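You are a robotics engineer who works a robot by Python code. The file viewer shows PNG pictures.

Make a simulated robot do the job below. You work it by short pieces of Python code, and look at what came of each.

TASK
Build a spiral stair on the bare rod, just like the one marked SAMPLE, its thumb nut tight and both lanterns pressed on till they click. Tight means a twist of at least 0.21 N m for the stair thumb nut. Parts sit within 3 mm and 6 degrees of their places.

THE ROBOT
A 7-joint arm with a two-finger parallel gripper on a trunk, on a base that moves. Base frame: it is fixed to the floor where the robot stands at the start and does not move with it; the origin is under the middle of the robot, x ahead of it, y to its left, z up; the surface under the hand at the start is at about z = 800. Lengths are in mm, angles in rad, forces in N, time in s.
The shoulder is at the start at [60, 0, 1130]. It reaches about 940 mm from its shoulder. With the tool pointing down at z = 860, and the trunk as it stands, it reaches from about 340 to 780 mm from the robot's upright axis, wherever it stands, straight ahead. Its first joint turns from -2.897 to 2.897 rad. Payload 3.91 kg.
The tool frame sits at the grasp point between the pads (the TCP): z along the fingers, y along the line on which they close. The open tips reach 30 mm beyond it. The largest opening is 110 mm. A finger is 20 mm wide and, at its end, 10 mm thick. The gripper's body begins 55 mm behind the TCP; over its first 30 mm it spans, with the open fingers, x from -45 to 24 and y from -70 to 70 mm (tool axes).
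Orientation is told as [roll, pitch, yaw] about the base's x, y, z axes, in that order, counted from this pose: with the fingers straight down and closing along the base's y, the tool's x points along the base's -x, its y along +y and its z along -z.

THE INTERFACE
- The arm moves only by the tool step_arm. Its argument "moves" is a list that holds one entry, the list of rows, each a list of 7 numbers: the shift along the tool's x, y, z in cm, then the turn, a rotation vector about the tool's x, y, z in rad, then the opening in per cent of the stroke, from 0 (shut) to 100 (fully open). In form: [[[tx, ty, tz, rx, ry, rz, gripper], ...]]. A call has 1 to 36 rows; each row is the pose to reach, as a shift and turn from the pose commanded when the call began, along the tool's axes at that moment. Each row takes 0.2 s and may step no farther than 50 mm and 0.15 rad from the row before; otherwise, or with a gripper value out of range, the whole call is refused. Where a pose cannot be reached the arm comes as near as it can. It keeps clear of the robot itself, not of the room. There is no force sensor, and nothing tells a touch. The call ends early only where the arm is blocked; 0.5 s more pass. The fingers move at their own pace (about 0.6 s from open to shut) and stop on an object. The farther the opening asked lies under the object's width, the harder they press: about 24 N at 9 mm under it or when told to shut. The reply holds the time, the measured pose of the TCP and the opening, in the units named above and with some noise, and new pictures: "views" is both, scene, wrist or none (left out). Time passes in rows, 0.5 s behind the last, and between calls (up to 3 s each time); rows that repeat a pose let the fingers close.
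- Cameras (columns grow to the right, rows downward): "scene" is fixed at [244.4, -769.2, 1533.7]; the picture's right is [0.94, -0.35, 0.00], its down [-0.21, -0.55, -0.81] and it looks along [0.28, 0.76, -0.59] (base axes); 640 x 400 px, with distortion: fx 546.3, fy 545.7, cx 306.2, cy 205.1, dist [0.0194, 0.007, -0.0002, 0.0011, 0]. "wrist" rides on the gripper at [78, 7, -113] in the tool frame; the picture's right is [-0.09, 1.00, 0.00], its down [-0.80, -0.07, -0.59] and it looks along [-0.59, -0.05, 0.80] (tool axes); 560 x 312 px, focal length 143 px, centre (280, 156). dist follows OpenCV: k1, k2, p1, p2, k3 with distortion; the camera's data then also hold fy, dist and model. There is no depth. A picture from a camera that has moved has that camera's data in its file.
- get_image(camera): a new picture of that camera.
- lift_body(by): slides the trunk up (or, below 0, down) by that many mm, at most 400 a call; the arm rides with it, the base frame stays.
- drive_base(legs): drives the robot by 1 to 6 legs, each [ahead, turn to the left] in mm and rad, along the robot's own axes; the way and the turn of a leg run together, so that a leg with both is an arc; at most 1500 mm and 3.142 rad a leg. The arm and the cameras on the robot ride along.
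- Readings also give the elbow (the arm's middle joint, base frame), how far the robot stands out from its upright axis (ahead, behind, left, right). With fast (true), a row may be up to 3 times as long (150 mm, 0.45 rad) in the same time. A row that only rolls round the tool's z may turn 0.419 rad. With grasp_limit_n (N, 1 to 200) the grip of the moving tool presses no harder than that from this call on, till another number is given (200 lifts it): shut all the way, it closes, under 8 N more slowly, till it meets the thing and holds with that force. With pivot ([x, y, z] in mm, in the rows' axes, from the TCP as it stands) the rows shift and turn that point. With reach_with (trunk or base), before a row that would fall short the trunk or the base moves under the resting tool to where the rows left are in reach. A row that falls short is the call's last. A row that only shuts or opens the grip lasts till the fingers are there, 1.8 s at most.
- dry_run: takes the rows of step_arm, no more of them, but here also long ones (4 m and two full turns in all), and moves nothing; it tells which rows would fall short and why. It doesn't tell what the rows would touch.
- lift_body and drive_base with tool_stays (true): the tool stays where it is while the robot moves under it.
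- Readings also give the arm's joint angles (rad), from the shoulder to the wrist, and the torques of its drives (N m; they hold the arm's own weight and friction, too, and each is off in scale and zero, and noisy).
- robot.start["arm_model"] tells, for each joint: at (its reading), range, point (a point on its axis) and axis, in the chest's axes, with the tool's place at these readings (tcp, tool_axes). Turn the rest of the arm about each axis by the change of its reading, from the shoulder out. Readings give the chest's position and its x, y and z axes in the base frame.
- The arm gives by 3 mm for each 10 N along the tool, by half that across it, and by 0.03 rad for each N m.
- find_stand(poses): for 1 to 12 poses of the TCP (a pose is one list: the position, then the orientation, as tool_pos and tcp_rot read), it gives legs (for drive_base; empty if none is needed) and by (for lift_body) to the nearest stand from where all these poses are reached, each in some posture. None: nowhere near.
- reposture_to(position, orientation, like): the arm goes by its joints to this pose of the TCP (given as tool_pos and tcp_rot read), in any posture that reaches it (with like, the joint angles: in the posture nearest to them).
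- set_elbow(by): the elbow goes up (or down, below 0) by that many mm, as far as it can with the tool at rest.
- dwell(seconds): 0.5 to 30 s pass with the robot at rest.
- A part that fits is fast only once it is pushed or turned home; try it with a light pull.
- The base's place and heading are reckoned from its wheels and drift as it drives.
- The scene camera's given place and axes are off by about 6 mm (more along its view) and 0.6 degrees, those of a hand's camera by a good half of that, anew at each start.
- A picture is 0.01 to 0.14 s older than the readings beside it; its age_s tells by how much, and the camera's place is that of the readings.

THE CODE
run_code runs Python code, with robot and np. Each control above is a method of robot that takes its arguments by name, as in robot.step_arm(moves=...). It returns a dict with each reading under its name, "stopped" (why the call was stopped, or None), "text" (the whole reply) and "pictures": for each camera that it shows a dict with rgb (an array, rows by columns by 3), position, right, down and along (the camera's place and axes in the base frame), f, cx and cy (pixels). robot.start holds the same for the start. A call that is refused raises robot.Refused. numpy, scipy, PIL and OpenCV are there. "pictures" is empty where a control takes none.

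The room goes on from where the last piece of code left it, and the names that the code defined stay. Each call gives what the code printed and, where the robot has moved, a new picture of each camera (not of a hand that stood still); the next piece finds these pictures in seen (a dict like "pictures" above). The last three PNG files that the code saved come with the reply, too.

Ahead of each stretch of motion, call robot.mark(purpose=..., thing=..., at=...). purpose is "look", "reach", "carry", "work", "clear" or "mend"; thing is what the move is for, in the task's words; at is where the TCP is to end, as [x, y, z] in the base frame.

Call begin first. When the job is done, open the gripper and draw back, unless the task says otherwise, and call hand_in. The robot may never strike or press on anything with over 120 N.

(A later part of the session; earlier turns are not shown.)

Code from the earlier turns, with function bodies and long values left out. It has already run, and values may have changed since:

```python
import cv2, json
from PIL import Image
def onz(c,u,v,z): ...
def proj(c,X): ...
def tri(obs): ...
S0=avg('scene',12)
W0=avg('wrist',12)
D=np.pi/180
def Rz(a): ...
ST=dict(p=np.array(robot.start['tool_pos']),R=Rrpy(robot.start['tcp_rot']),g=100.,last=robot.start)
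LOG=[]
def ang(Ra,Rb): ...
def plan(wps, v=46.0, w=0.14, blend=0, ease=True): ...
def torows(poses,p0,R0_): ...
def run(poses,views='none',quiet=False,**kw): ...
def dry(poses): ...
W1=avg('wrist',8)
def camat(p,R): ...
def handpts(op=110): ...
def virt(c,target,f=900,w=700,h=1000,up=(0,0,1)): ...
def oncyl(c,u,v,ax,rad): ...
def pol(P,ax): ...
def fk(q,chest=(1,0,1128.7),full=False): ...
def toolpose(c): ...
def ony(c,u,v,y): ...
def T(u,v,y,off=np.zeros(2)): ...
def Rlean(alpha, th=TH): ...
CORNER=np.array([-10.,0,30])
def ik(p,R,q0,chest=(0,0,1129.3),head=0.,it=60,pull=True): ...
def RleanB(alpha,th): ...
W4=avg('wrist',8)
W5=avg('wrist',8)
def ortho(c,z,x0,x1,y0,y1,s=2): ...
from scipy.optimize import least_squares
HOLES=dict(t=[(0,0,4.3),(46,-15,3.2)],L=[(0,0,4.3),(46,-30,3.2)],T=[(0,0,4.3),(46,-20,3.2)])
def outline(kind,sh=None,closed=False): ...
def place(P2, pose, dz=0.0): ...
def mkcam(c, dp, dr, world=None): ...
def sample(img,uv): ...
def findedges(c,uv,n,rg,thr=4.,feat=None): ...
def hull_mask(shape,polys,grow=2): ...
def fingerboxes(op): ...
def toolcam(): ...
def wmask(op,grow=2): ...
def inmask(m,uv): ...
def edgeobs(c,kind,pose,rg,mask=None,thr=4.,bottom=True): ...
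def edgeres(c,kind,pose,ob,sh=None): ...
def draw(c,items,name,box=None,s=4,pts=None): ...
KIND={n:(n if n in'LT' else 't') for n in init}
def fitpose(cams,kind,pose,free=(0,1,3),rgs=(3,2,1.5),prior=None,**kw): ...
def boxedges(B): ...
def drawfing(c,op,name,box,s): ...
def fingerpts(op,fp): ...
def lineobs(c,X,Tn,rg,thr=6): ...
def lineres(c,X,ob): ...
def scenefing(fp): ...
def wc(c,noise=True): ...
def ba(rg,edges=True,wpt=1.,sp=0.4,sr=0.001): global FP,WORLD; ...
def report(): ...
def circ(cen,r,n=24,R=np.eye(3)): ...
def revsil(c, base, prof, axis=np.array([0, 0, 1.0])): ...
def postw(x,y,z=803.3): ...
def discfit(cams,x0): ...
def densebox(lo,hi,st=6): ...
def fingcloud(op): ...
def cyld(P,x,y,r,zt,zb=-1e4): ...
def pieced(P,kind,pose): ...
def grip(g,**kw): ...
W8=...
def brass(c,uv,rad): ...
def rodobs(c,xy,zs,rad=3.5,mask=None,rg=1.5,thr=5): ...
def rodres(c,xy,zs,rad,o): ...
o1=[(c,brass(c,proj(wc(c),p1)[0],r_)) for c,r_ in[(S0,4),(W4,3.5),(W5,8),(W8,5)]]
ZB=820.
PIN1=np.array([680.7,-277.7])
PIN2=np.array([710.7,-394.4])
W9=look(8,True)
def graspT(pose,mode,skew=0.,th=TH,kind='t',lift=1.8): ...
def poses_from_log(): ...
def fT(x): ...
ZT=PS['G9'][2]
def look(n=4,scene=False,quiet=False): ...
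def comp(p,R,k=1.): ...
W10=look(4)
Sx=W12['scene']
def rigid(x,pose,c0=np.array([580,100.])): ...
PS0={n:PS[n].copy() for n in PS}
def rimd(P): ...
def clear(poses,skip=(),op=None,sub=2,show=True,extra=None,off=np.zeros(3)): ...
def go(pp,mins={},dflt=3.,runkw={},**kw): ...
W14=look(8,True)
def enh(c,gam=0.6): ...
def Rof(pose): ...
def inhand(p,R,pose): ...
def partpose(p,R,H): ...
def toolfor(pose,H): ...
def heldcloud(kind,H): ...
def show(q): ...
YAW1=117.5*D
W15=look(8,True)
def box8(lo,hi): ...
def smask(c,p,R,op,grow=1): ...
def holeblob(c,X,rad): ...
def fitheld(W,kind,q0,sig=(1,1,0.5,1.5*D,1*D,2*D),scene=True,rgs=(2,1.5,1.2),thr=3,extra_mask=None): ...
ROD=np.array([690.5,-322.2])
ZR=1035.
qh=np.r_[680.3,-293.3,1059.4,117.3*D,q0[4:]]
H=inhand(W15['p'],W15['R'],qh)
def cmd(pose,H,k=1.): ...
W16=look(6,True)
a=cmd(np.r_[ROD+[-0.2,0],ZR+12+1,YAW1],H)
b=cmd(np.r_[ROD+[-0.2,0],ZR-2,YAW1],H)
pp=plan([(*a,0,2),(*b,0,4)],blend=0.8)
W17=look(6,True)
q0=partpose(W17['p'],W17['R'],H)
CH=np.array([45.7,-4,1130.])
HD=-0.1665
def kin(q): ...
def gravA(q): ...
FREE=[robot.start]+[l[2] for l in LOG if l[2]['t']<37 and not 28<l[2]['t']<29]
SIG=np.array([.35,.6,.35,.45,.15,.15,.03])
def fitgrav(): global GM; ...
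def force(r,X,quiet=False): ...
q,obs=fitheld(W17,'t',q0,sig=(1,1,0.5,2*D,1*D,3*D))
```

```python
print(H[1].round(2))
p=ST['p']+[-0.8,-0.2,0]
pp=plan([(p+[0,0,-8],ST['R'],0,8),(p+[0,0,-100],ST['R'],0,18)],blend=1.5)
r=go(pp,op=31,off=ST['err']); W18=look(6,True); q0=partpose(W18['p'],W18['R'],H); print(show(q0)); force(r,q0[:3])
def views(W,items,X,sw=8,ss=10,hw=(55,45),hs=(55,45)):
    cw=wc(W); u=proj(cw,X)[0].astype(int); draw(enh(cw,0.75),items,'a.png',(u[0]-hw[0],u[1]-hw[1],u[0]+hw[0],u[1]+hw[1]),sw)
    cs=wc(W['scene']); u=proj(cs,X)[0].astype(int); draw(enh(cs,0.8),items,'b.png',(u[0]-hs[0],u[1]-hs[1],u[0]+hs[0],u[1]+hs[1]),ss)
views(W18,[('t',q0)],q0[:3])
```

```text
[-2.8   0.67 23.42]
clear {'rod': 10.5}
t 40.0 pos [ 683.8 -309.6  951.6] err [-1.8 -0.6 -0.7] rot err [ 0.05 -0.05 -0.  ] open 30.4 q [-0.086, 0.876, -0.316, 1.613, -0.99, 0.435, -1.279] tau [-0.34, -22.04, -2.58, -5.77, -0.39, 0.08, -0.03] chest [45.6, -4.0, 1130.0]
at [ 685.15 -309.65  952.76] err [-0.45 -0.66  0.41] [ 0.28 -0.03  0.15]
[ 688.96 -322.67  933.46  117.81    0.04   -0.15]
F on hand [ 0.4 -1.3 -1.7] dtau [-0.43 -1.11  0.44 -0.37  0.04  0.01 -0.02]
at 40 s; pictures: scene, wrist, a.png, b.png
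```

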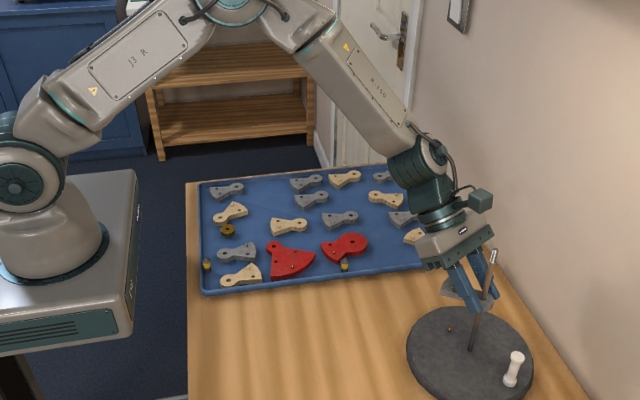

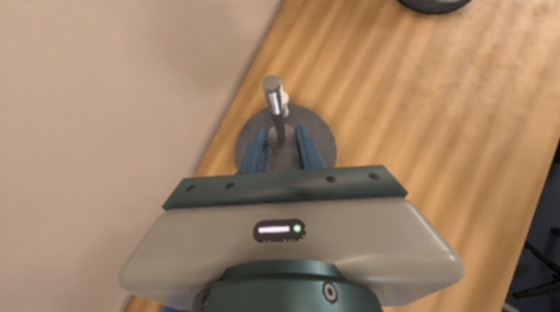

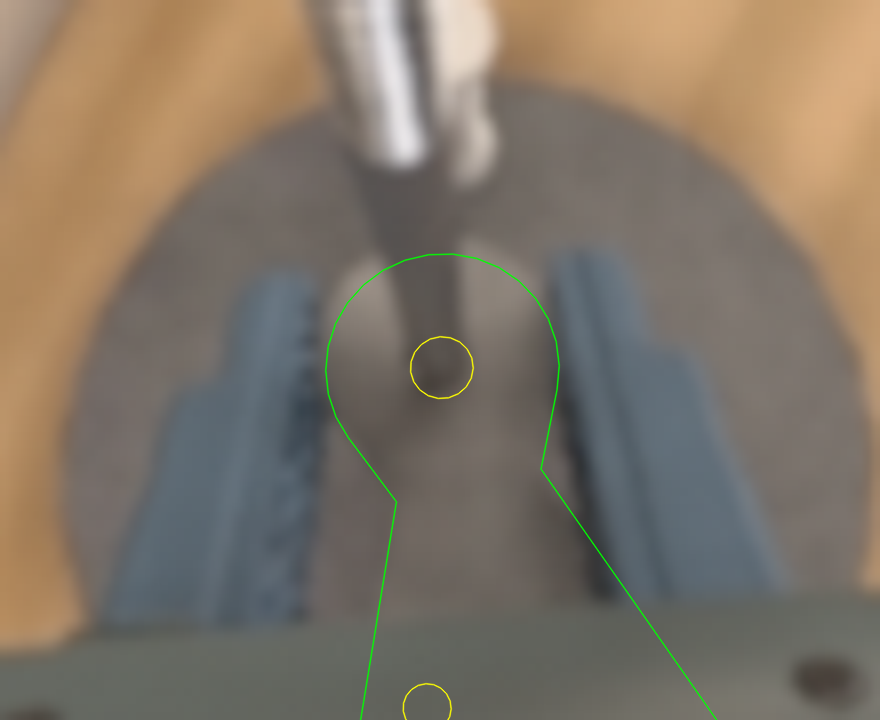

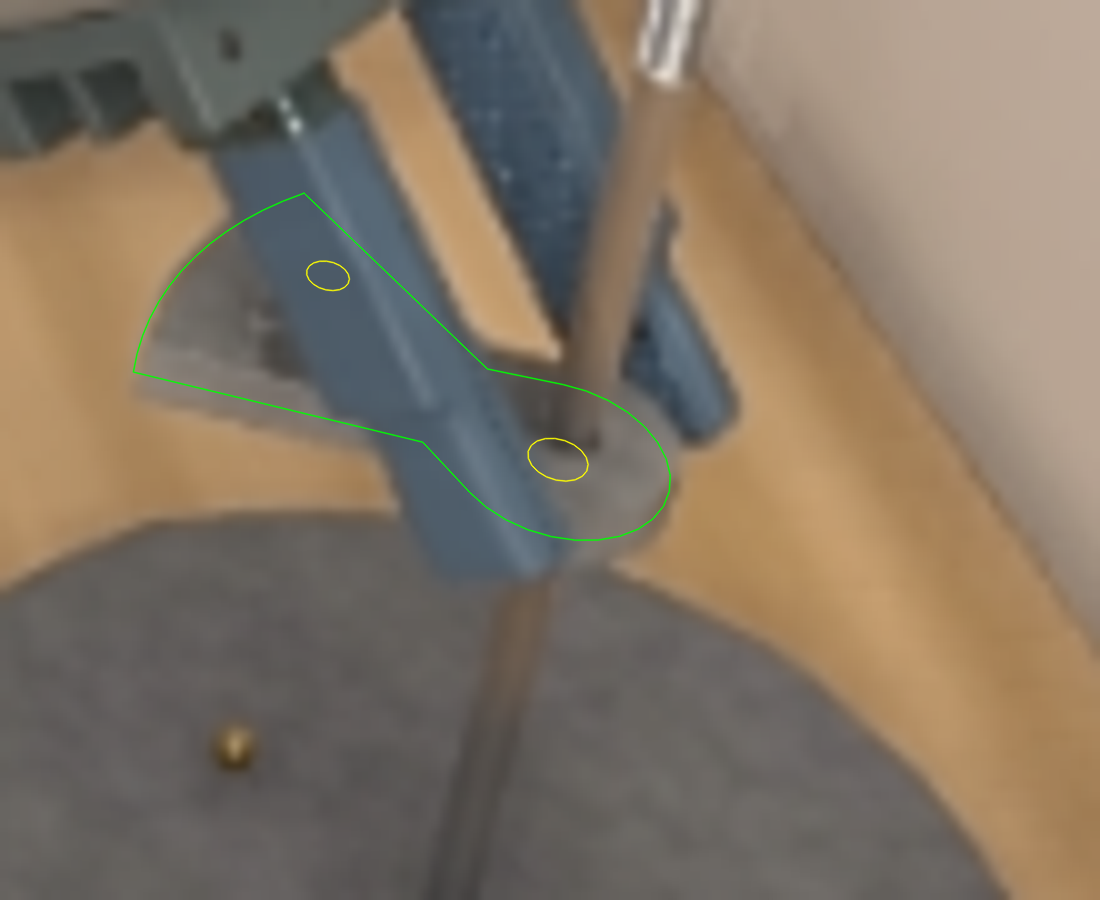

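```python
def rodmask(c,ztop=None,z0=None):
    X=np.vstack([circ(np.r_[ROD,z],4.5,10) for z in(z0 or 800,ZR)]); X=X[(X-c['position'])@c['along']>5]
    return hull_mask(c['rgb'].shape,[proj(c,X)],1)
def fingwire(W): 
    fb=fingerboxes(W['op']+2.2); return [e@W['R'].T+W['p'] for e in boxedges(fb[0])+boxedges(fb[2])]
print([l['pictures']['scene']['age_s'] for l in W18['scene']['raw']],[l['pictures']['wrist']['age_s'] for l in W18['raw']])
q1=q0+[1,0,4,0,0,0]
q,obs=fitheld(W18,'t',q1,sig=(1,1,4,2*D,2*D,4*D),extra_mask=lambda c:rodmask(c,z0=q1[2]))
views(W18,[('t',q)]+fingwire(W18),q0[:3])
draw(wc(W16['scene']),[('t',partpose(W16['p'],W16['R'],H))]+fingwire(W16),'c.png',(440,200,530,280),12)
```

```text
[0.031, 0.031, 0.031, 0.031, 0.031, 0.031] [0.018, 0.018, 0.018, 0.018, 0.018, 0.018]
fit [ 689.77 -323.27  938.95  119.67    3.39   -1.33] d [-0.18 -0.6   1.49  1.86  3.35 -1.18] sd [0.28 0.19 0.42 0.73 1.31 1.06] [11, 32] 0.67
at 40 s; pictures: a.png, b.png, c.png
```

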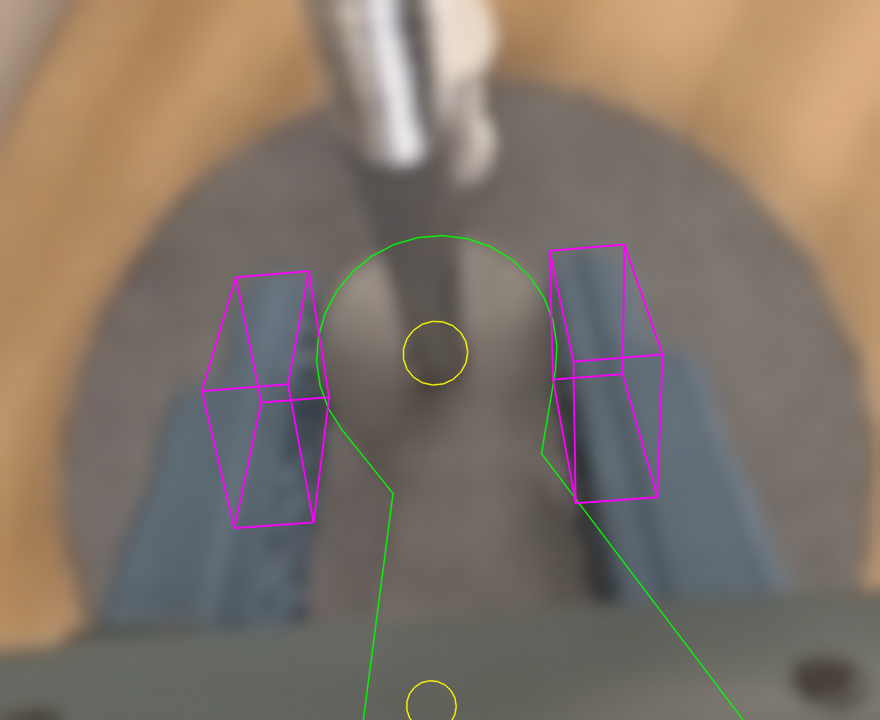

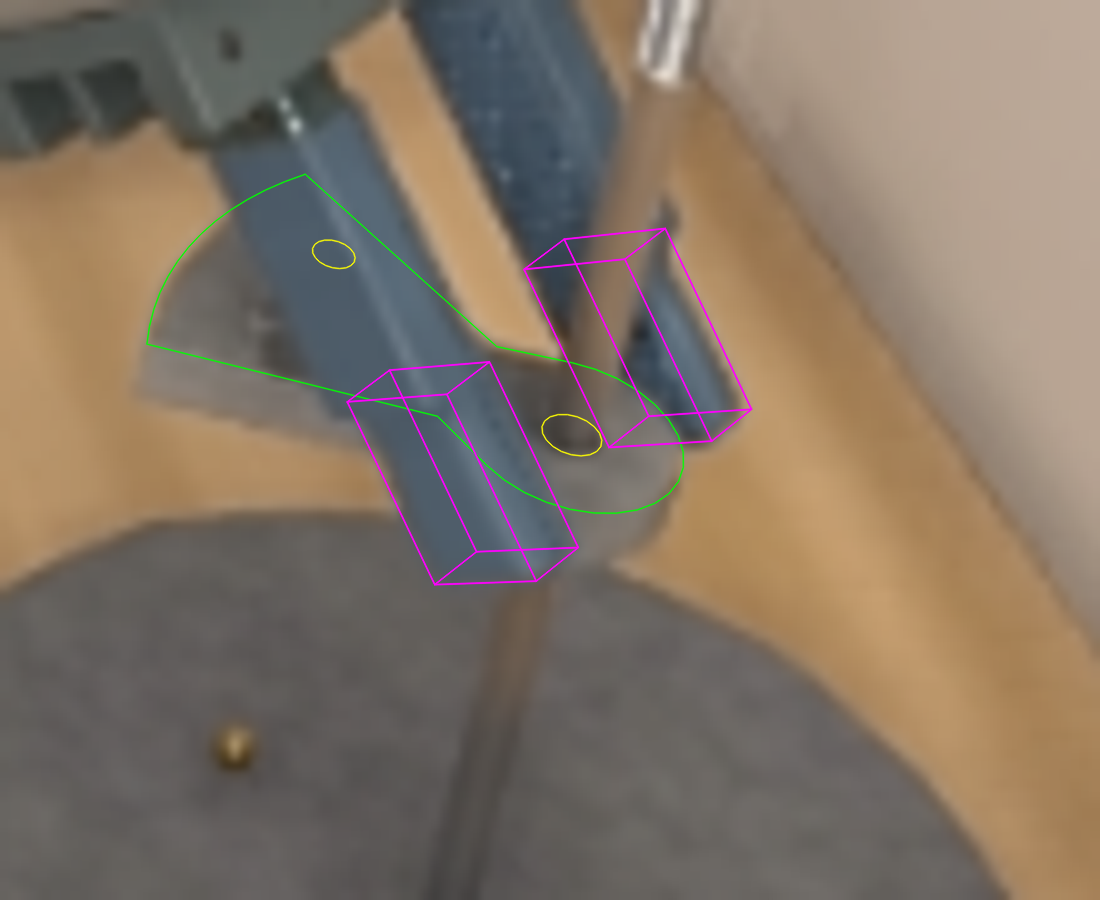

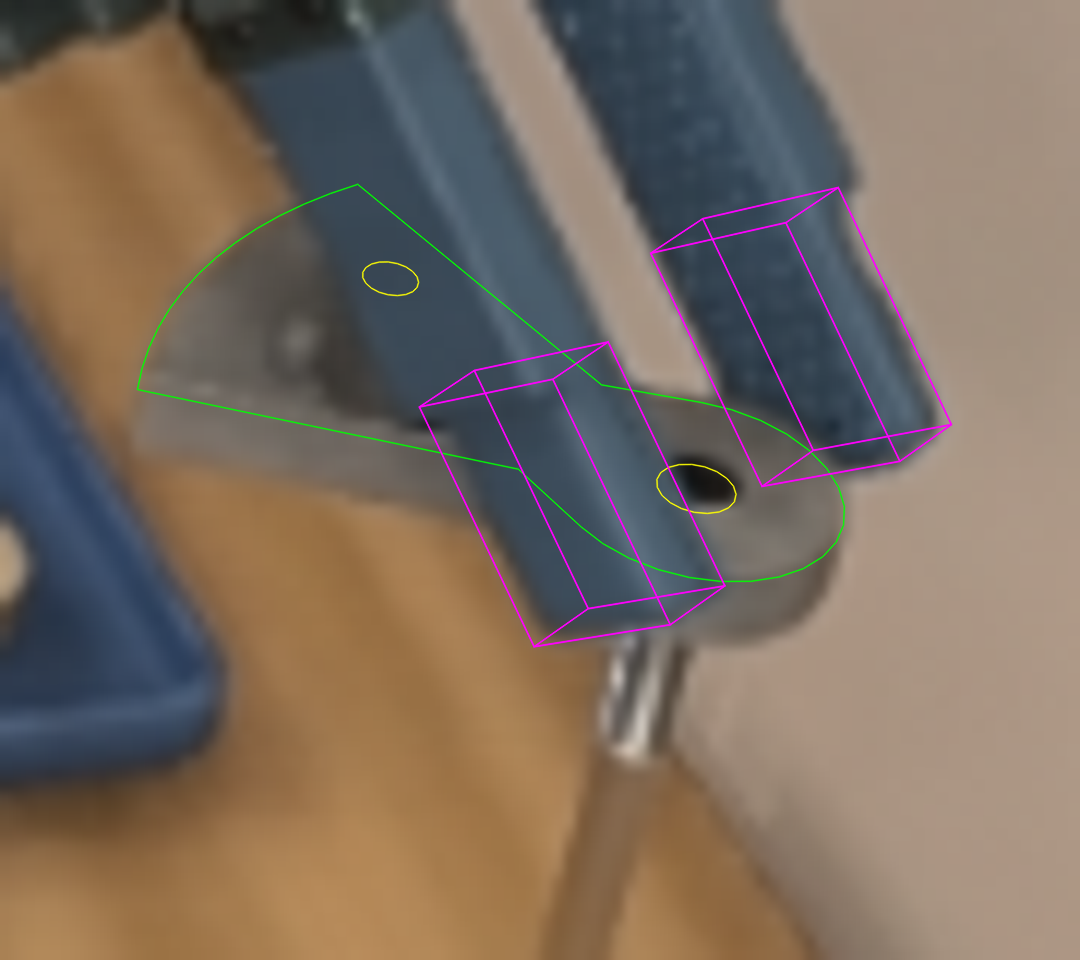

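```python
def stretch(c,lo,hi):
    o=dict(c); o['rgb']=np.clip((c['rgb']-lo)/(hi-lo),0,1)*255; return o
ims=[]
for W in(W14,W15,W17,W18):
    g=W['rgb'][120:176,258:314]; lo,hi=np.percentile(g[10:50,12:42],[2,98]); ims.append(cv2.resize(np.clip((g-lo)/(hi-lo),0,1)*255,None,fx=10,fy=10,interpolation=cv2.INTER_CUBIC).clip(0,255))
Image.fromarray(np.vstack([np.hstack(ims[:2]),np.hstack(ims[2:])]).astype(np.uint8)).save('a.png')
draw(stretch(wc(W18),30,130),[('t',q)],'b.png',(258,120,314,176),16,pts=obs[0][1][:,2:4])
cw=wc(W18); o=rodobs(cw,ROD,np.arange(945,1030,4.),4,None,2.5); zs=np.arange(945,1030,4.)
s=least_squares(lambda x:rodres(cw,x[:2],zs,x[2],o),[*ROD,4],loss='soft_l1',f_scale=0.3); print(s.x,len(o),np.sqrt(np.mean(s.fun**2)))
draw(cw,[circ(np.r_[ROD,z],4) for z in(940,980,1010,1033)],'c.png',(240,60,320,160),10)
```

```text
[ 1112.99042943 -1088.30895332   107.11436409] 20 1.2310421890105132
at 40 s; pictures: a.png, b.png, c.png
```

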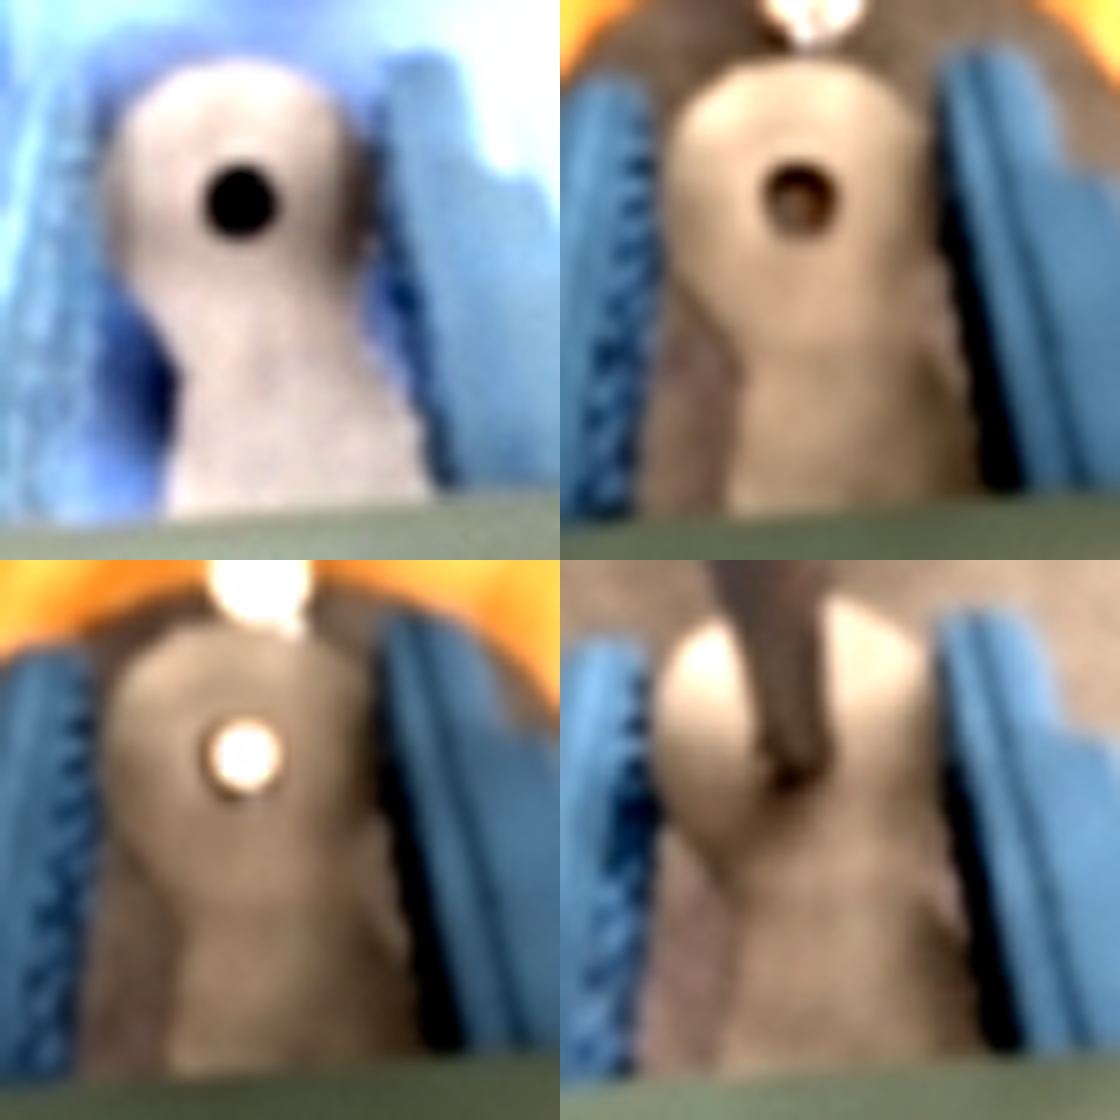

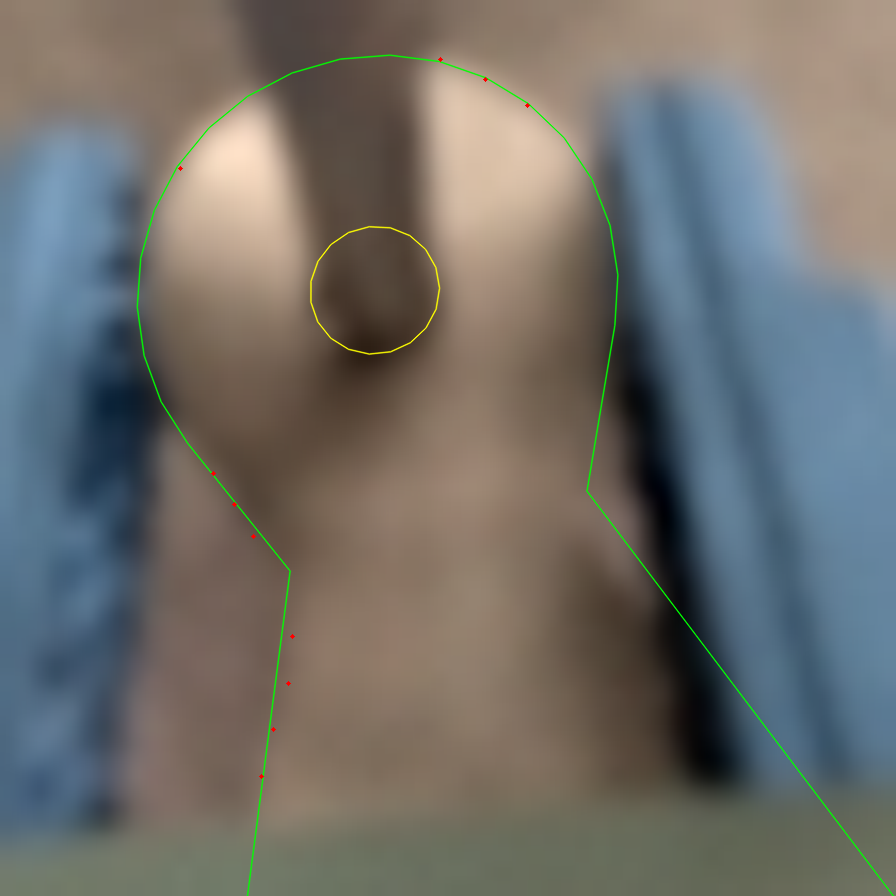

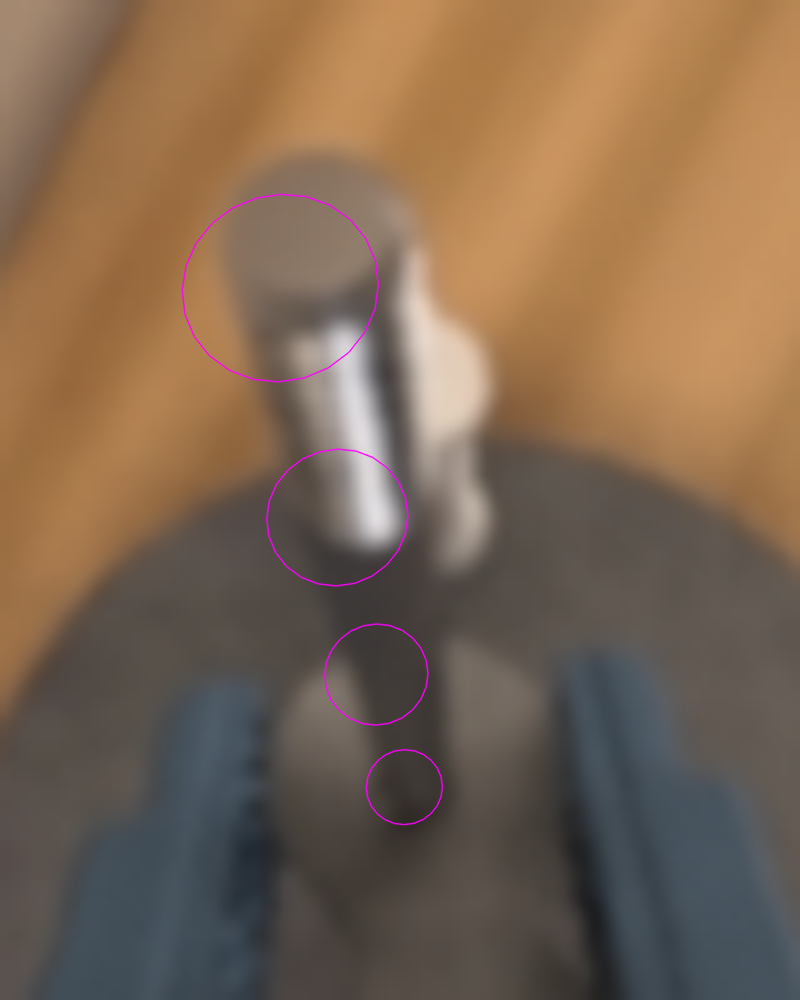

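```python
def shift(a,b,box):
    A=a['rgb'][box[1]:box[3],box[0]:box[2]].mean(2).astype(np.float32); B=b['rgb'][box[1]:box[3],box[0]:box[2]].mean(2).astype(np.float32)
    cc,M=cv2.findTransformECC(A,B,np.eye(2,3,dtype=np.float32),cv2.MOTION_TRANSLATION,(3,100,1e-6),None,1); return M[:,2].round(2),round(cc,3)
for nm,W in[('15',W15),('16',W16),('17',W17),('18',W18)]:
    print(nm,[shift(W10['scene'],W['scene'],b) for b in[(443,323,457,337),(500,346,530,392),(402,325,425,385),(515,325,540,350),(300,20,420,60)]], shift(W10['scene'],W['scene'],(488,244,502,262)) if nm in('15','18') else '')
```

```text
Traceback (most recent call last):
  File "code46", line 6, in <module>
    print(nm,[shift(W10['scene'],W['scene'],b) for b in[(443,323,457,337),(500,346,530,392),(402,325,425,385),(515,325,540,350),(300,20,420,60)]], shift(W10['scene'],W['scene'],(488,244,502,262)) if nm in('15','18') else '')
                    ~~~^^^^^^^^^
KeyError: 'scene'
at 40 s; pictures: none, as the robot has not moved
```

```python
for nm,W in[('15',W15),('16',W16),('17',W17),('18',W18)]:
    print(nm,[shift(Sx,W['scene'],b)[0].tolist() for b in[(443,323,457,337),(500,346,530,392),(402,325,425,385),(515,325,540,350),(330,20,420,60)]], shift(Sx,W['scene'],(490,244,502,262)) if nm in('15','18') else '')
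cw=wc(W18); draw(cw,postw(*PIN2,ZB)+[circ(np.r_[ROD,ZB],100,80)],'c.png',(225,60,345,180),8)
```

```text
15 [[-0.05000000074505806, 0.10000000149011612], [-0.10000000149011612, -0.05999999865889549], [0.019999999552965164, -0.019999999552965164], [0.23999999463558197, 0.75], [3.630000114440918, -33.06999969482422]] (array([0.02, 0.01], dtype=float32), 0.976)
16 [[-0.019999999552965164, 0.05999999865889549], [-0.10000000149011612, -0.019999999552965164], [0.009999999776482582, -0.05999999865889549], [0.10999999940395355, 0.23000000417232513], [28.90999984741211, 17.979999542236328]] 
17 [[-0.05000000074505806, 0.11999999731779099], [-0.10999999940395355, -0.019999999552965164], [0.029999999329447746, -0.03999999910593033], [0.25999999046325684, 0.6499999761581421], [2.299999952316284, -26.1299991607666]] 
18 [[-0.03999999910593033, 0.18000000715255737], [-0.09000000357627869, 0.019999999552965164], [0.029999999329447746, -0.15000000596046448], [0.12999999523162842, 0.36000001430511475], [0.07000000029802322, 0.09000000357627869]] (array([ 0.14, -0.11], dtype=float32), 0.926)
at 40 s; pictures: c.png
```

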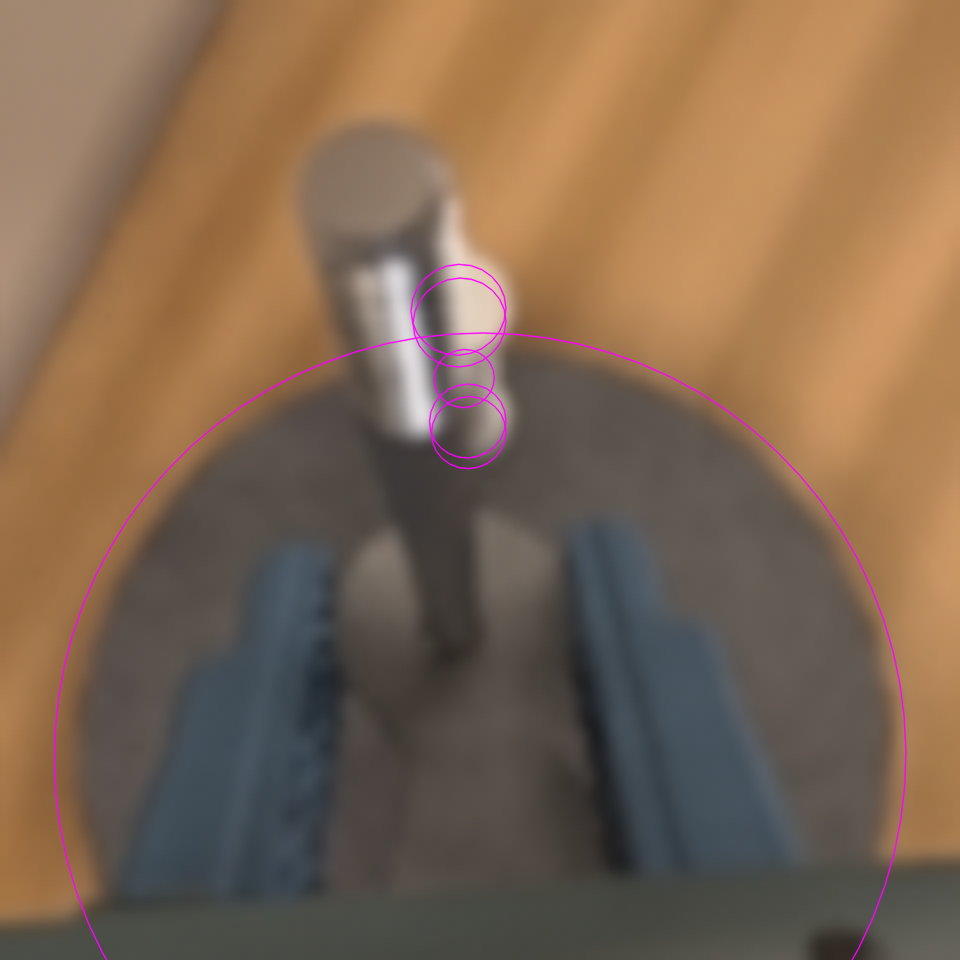

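```python
for z in(1033,1034,1035): print(z,onz(cw,272.0,84.3,z).round(2), onz(wc(W15),281.0,119.5,z).round(2))
ro=[(wc(c),rodobs(wc(c),np.array([689.3,-322.9]),np.arange(850,1005,6.),4,None if 'dist' in c else wmask(c['op']),2.)) for c in(S0,W4,W8,W9)]
zs=np.arange(850,1005,6.)
def f(x):
    r=[rodres(c,x[:2],zs,4,o)/0.3/np.sqrt(len(o))*2 for c,o in ro]
    r.append((proj(cw,x)[0]-[272.0,84.3])/1.0)
    r.append((proj(wc(S0),x)[0]-[480+465/30,240+285/30])/0.5)
    return np.concatenate(r)
s=least_squares(f,[689.3,-322.9,1034.]); print(s.x.round(2),s.fun[-4:].round(2))
R_=s.x[:2]
for c,o in o1: print([pol(onz(wc(c),*o,z),R_) for z in(822,823,824)])
dx=discfit([(wc(S0),None),(wc(W4),None),(wc(W5),None),(wc(W8),None)],[689.3,-322.9,820,97]); print(dx)
```

```text
1033 [ 689.42 -324.41 1033.  ] [ 691.19 -324.11 1033.  ]
1034 [ 689.15 -323.83 1034.  ] [ 691.05 -323.78 1034.  ]
1035 [ 688.87 -323.25 1035.  ] [ 690.91 -323.44 1035.  ]
[ 689.59 -322.92 1034.91] [-1.99  0.51  0.44  0.  ]
[(np.float64(46.4), np.float64(100.2)), (np.float64(45.9), np.float64(101.1)), (np.float64(45.3), np.float64(102.0))]
[(np.float64(47.1), np.float64(100.1)), (np.float64(46.8), np.float64(100.8)), (np.float64(46.5), np.float64(101.5))]
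[(np.float64(45.2), np.float64(99.9)), (np.float64(46.5), np.float64(100.8)), (np.float64(47.8), np.float64(101.6))]
[(np.float64(47.2), np.float64(99.8)), (np.float64(46.2), np.float64(100.8)), (np.float64(45.2), np.float64(101.9))]
(array([ 689.25202942, -323.06746929,  818.71867576,   96.55752853]), np.float64(0.43584526329625306), [64, 79, 28, 66])
at 40 s; pictures: none, as the robot has not moved
```

```python
ROD=np.array([689.4,-323.0])
def loc(P,pose):
    d=(P-pose[:3])@Rz(pose[3]); return d[:2]
c10=wc(W10)
for n in['G9','G6','G7','G8','B10','B14','L','T']:
    k=KIND[n]; ps=fitpose([(c10,wmask(W10['op']))],k,PS0[n],rgs=(1.5,1.2))[0]; out=[]
    for r_,an,rad in HOLES[k]:
        X=place(np.array([[r_*np.cos(an*D),r_*np.sin(an*D)]]),ps)[0]; sc=np.linalg.norm(proj(c10,X+[1,0,0])-proj(c10,X)); sc=max(sc,np.linalg.norm(proj(c10,X+[0,1,0])-proj(c10,X)))
        out.append(loc(onz(c10,*holeblob(c10,X,rad*sc+1.5),ps[2]),ps))
    d=out[1]-out[0]; print(n,out[0].round(2),'hole',np.hypot(*out[1]).round(2),(np.arctan2(out[1][1],out[1][0])/D).round(2),'rel',np.hypot(*d).round(2),(np.arctan2(d[1],d[0])/D).round(2))
for n,(u,v) in dict(L=(0,0),T=(0,0)).items():
    ps=PS0[n]; r_,an={'L':(72,0),'T':(49,10)}[n]
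# pins of the red parts
def yel(c,uv,rad):
    o=dict(c); im=c['rgb']; o['rgb']=np.stack([im[...,1],im[...,1]*0+60,im[...,2]],-1); return brass(o,uv,rad)
for n,X,vs in[('L',place(np.array([[72.,0]]),PS0['L'],4)[0],[(S0,4),(W10,7),(W0,3),(W1,4)]),('T',place(np.array([[48.,8.5]]),PS0['T'],4)[0],[(S0,4),(W10,7),(W5,6),(W4,3)])]:
    X,res=tri([(wc(c),*yel(wc(c),proj(wc(c),X)[0],r_)) for c,r_ in vs]); d=loc(X,PS0[n]); print(n,'pin',np.hypot(*d).round(1),(np.arctan2(d[1],d[0])/D).round(1),X[2]-ZT,res)
a=np.linspace(0,6.28,16)
def pegw(pose,r_,an,h=5,rad=2.5): return [place(np.c_[r_*np.cos(an*D)+rad*np.cos(a),r_*np.sin(an*D)+rad*np.sin(a)],pose,z) for z in(0,h)]
draw(c10,[('L',PS0['L']),('T',PS0['T']),('t',PS0['B10'])]+pegw(PS0['L'],46,30)+pegw(PS0['B10'],46,15),'a.png',(370,100,545,215),9)
```

```text
G9 [-0.2   0.11] hole 46.11 -15.0 rel 46.34 -15.07
G6 [0.08 0.07] hole 46.04 -14.72 rel 45.97 -14.84
G7 [-0.04  0.03] hole 46.28 -14.38 rel 46.33 -14.4
G8 [-0.15  0.16] hole 46.1 -14.66 rel 46.29 -14.8
B10 [0.01 0.  ] hole 46.37 -14.66 rel 46.36 -14.67
B14 [-0.38  0.02] hole 45.94 -14.97 rel 46.31 -14.86
L [-0.34  0.18] hole 46.16 -30.28 rel 46.54 -30.26
T [-0.35  0.16] hole 45.8 -20.96 rel 46.18 -20.99
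L pin 74.2 -6.1 4.408028432318929 [array([-0.12, -0.46]), array([-0.99,  0.29]), array([-0.28,  0.19]), array([-0.16, -0.14])]
T pin 52.2 12.0 4.5151352171636745 [array([ 0.05, -0.22]), array([-0.44,  0.65]), array([-0.38, -0.06]), array([-0.15,  0.22])]
at 40 s; pictures: a.png
```

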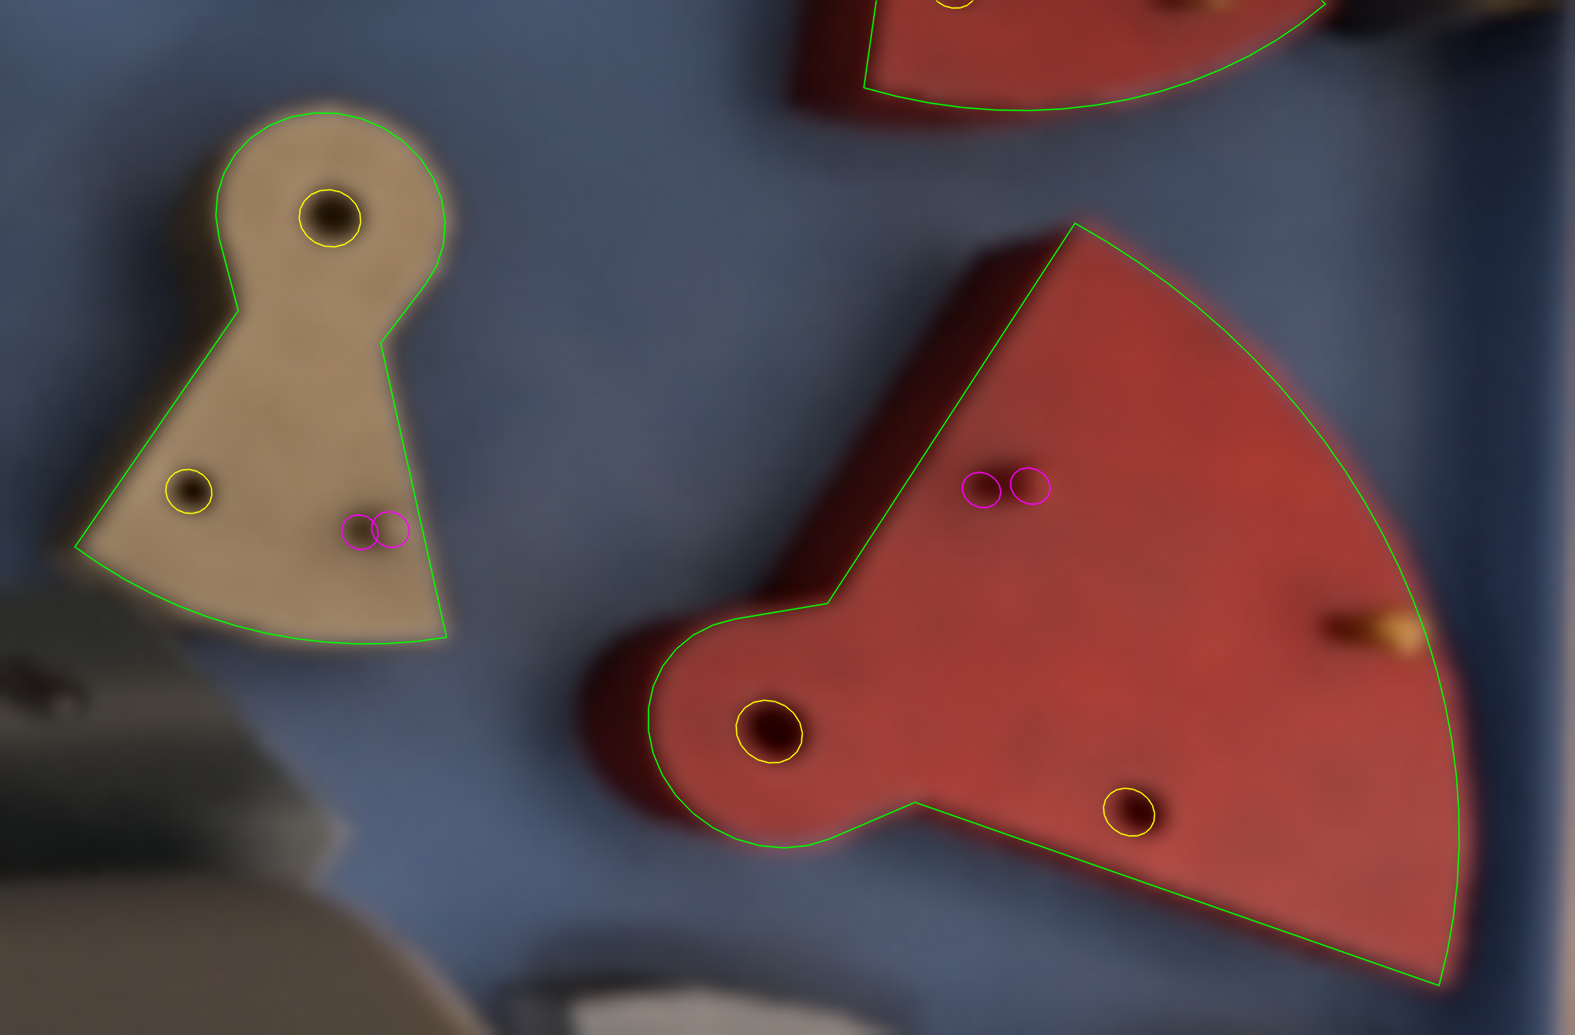

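```python
ims=[]
for W in(W14,W15,W17,W18):
    g=W['rgb'][120:176,258:314]; f=(g[...,1]-g[...,2])/g.sum(2)
    lo,hi=(np.percentile(f[35:50,10:30],[3,97])); ims.append(cv2.resize(np.clip((f-lo)/(hi-lo),0,1)*255,None,fx=10,fy=10,interpolation=cv2.INTER_CUBIC).clip(0,255))
Image.fromarray(np.vstack([np.hstack(ims[:2]),np.hstack(ims[2:])]).astype(np.uint8)).save('a.png')
for nm,W in(('14',W14),('15',W15),('17',W17),('18',W18)):
    for v in(160,165): print(nm,v,W['rgb'][v-1:v+2,270:282].mean((0,2)).round(0),(W['rgb'][v-1:v+2,270:282,1]-W['rgb'][v-1:v+2,270:282,2]).mean(0).round(1))
```

```text
14 160 [36. 33. 29. 26. 25. 35. 50. 57. 58. 58. 58. 58.] [-9.4 -8.9 -8.2 -7.1 -5.5 -3.  -0.9  0.1  0.7  1.2  1.3  1.3]
14 165 [45. 42. 40. 38. 42. 50. 57. 58. 58. 59. 59. 59.] [-12.3 -11.6 -10.6  -8.8  -5.9  -2.5  -0.1   0.7   1.1   1.2   1.    1.3]
15 160 [ 86.  84.  81.  82.  83.  87.  97. 105. 108. 107. 106. 105.] [ 5.5  5.2  5.   4.8  5.2  6.4  8.1  9.4  9.8 10.   9.9  9.9]
15 165 [ 84.  83.  81.  80.  83.  90.  97. 100. 102. 102. 102. 103.] [6.2 5.5 4.9 4.9 5.9 7.4 9.  9.5 9.8 9.8 9.9 9.8]
17 160 [78. 78. 78. 77. 75. 79. 87. 93. 96. 97. 96. 96.] [6.  6.1 5.7 5.5 5.6 6.6 7.7 8.7 9.2 9.1 9.1 9.1]
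17 165 [76. 77. 77. 76. 76. 82. 87. 91. 92. 92. 93. 93.] [5.1 4.9 4.4 4.6 5.6 6.8 7.8 8.6 8.8 8.8 8.9 9. ]
18 160 [71. 71. 71. 69. 67. 68. 73. 76. 78. 78. 78. 78.] [3.1 3.4 3.5 3.7 3.9 4.6 5.7 6.1 6.6 6.9 6.9 6.8]
18 165 [70. 70. 69. 69. 70. 73. 74. 74. 74. 74. 74. 74.] [4.2 4.  3.8 3.9 4.6 5.3 6.1 6.3 6.3 6.2 6.5 6.6]
at 40 s; pictures: a.png
```

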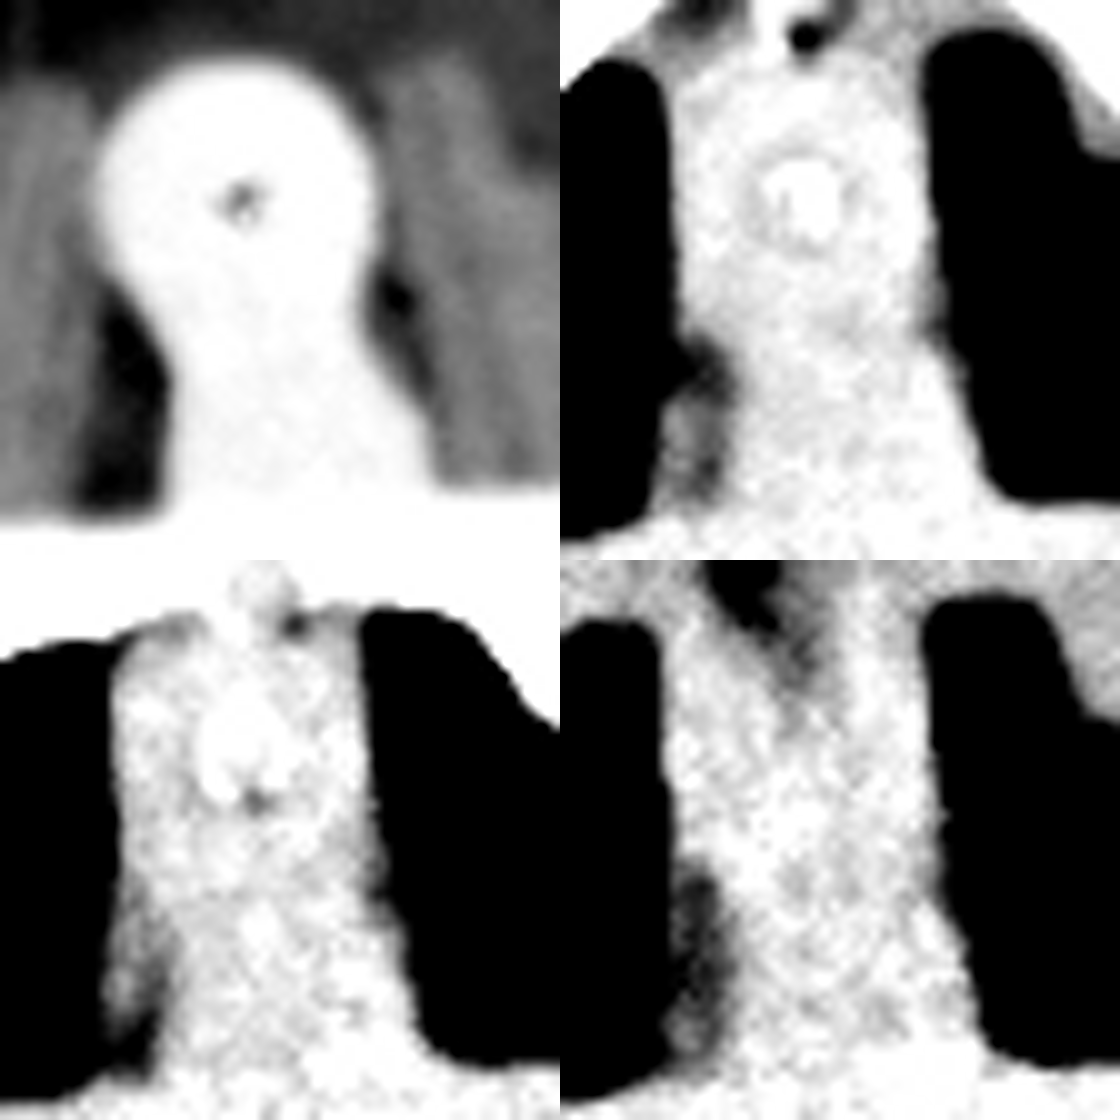

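```python
YAW1=115.8*D
H=inhand(W18['p'],W18['R'],np.r_[689.5,-323.1,938.7,119.7*D,1.5*D,-1*D])
def aboutrod(p,R,da,dz,dxy=(0,0)):
    c=np.r_[ROD,0]; return Rz(da)@(p-c)+c+np.r_[dxy,dz],Rz(da)@R
a=aboutrod(ST['p'],ST['R'],-3.9*D,843.5-938.7)
pp=plan([(*a,0,10)],blend=1.5)
r=go(pp,op=31,off=ST['err']); W19=look(8,True); q0=partpose(W19['p'],W19['R'],H); print(show(q0)); force(r,q0[:3])
q,obs=fitheld(W19,'t',q0,sig=(.5,.5,3,2*D,2*D,2*D),extra_mask=lambda c:rodmask(c,z0=q0[2]),thr=2)
views(W19,[('t',q0),circ(np.r_[PIN1,825],2.5)],q0[:3],ss=14,hs=(48,35))
```

```text
clear {'rod': 5.2, 'disc': 8.5}
t 42.7 pos [ 685.5 -307.8  857. ] err [-1.1  1.  -0.1] rot err [-0.36  0.14  0.31] open 30.4 q [-0.133, 1.101, -0.38, 1.52, -0.998, 0.393, -1.093] tau [-1.59, -22.11, -3.35, -5.67, -0.5, -0.39, 0.05] chest [45.2, -4.0, 1130.0]
at [ 684.75 -308.39  857.1 ] err [-1.82  0.37 -0.05] [-0.12  0.31  0.31]
[ 688.12 -322.2   843.11  115.96    1.99   -0.8 ]
F on hand [-2.7 -0.9  0.4] dtau [-1.68 -0.06  0.65 -1.2  -0.12 -0.6   0.06]
fit [ 688.47 -322.6   843.    115.18    2.27   -1.89] d [ 0.34 -0.4  -0.11 -0.78  0.27 -1.09] sd [0.23 0.18 0.42 0.62 1.41 1.04] [13, 29] 0.79
at 43 s; pictures: scene, wrist, a.png, b.png
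```

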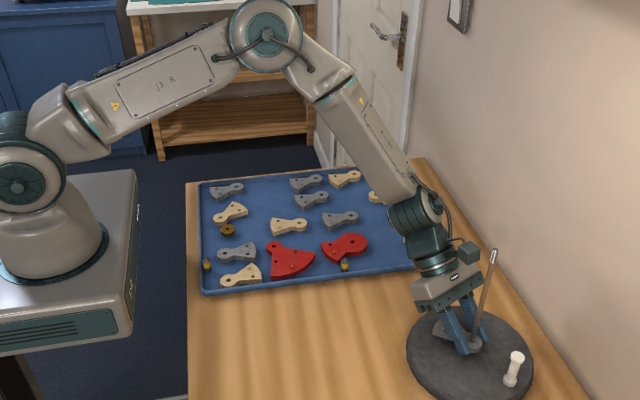

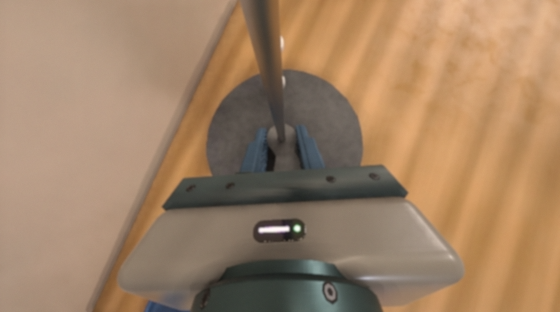

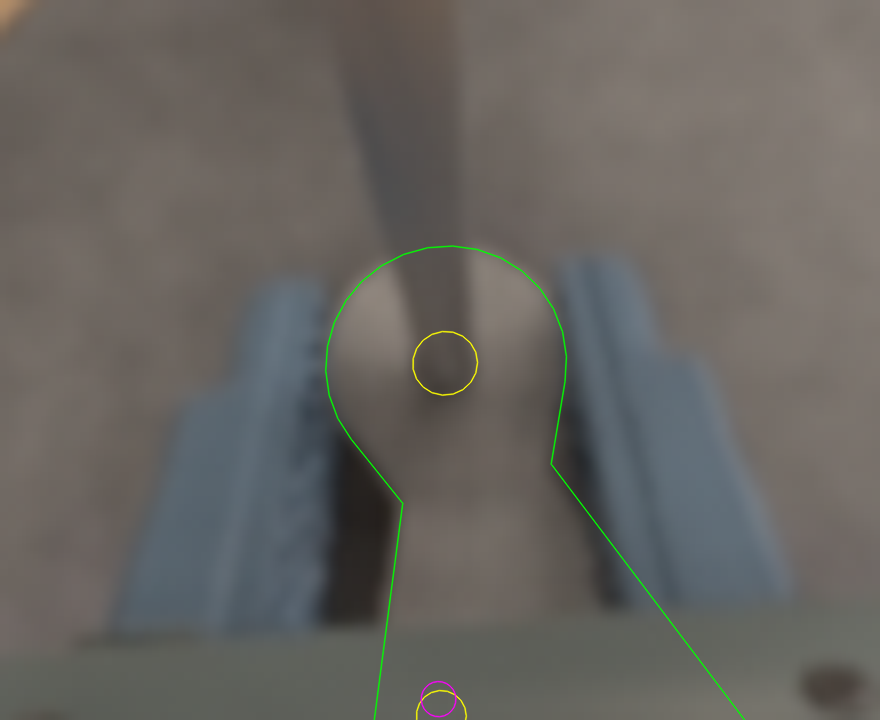

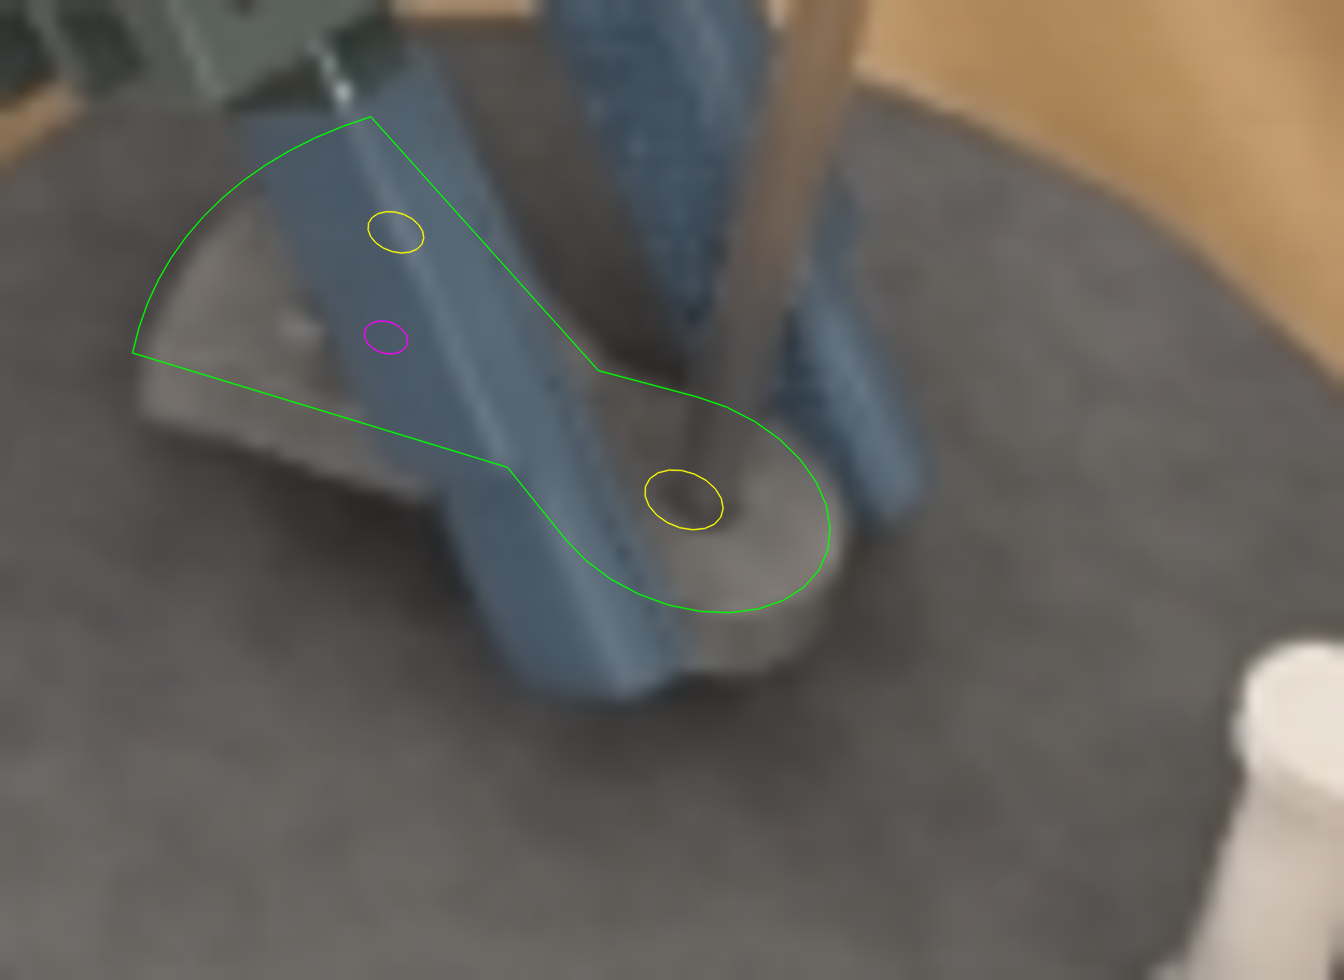

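```python
print('corner',(W19['p']+W19['R']@CORNER).round(2))
a=aboutrod(ST['p'],ST['R'],0.2*D,-7.0,(-0.4,-0.2))
r=run(plan([(*a,0,3)],blend=0.5)); W20=look(6,True); q0=partpose(W20['p'],W20['R'],H); print(show(q0)); force(r,q0[:3])
r=grip(35); W21=look(8,True)
qt=np.r_[ROD,ZB+12,YAW1]
views(W21,[('t',qt)]+fingwire(W21),qt[:3],ss=14,hs=(48,35))
```

```text
corner [ 687.89 -320.73  828.15]
t 43.6 pos [ 684.1 -308.6  851.8] err [-2.   0.4  1.7] rot err [ 0.1  -0.04  0.2 ] open 30.4 q [-0.131, 1.108, -0.38, 1.518, -0.998, 0.382, -1.086] tau [-0.63, -20.49, -2.25, -4.6, -0.16, -0.24, -0.02] chest [45.3, -4.1, 1130.0]
at [ 686.95 -308.52  852.76] err [0.83 0.45 2.61] [ 0.22  0.04 -0.04]
[ 690.35 -322.26  838.71  115.81    1.6    -0.98]
F on hand [-1.2 -0.9  3.2] dtau [-0.72  1.58  1.74 -0.14  0.21 -0.45 -0.01]
t 44.4 pos [ 684.3 -308.   851.3] err [-1.8  1.   1.2] rot err [ 0.24 -0.09 -0.01] open 38.3 q [-0.131, 1.112, -0.38, 1.517, -0.998, 0.379, -1.082] tau [-1.25, -20.7, -3.18, -4.32, -0.36, -0.29, 0.02] chest [45.2, -3.9, 1129.9]
at [ 685.67 -307.91  851.37] err [-0.45  1.06  1.23] [ 0.26 -0.08  0.05]
at 44 s; pictures: scene, wrist, a.png, b.png
```

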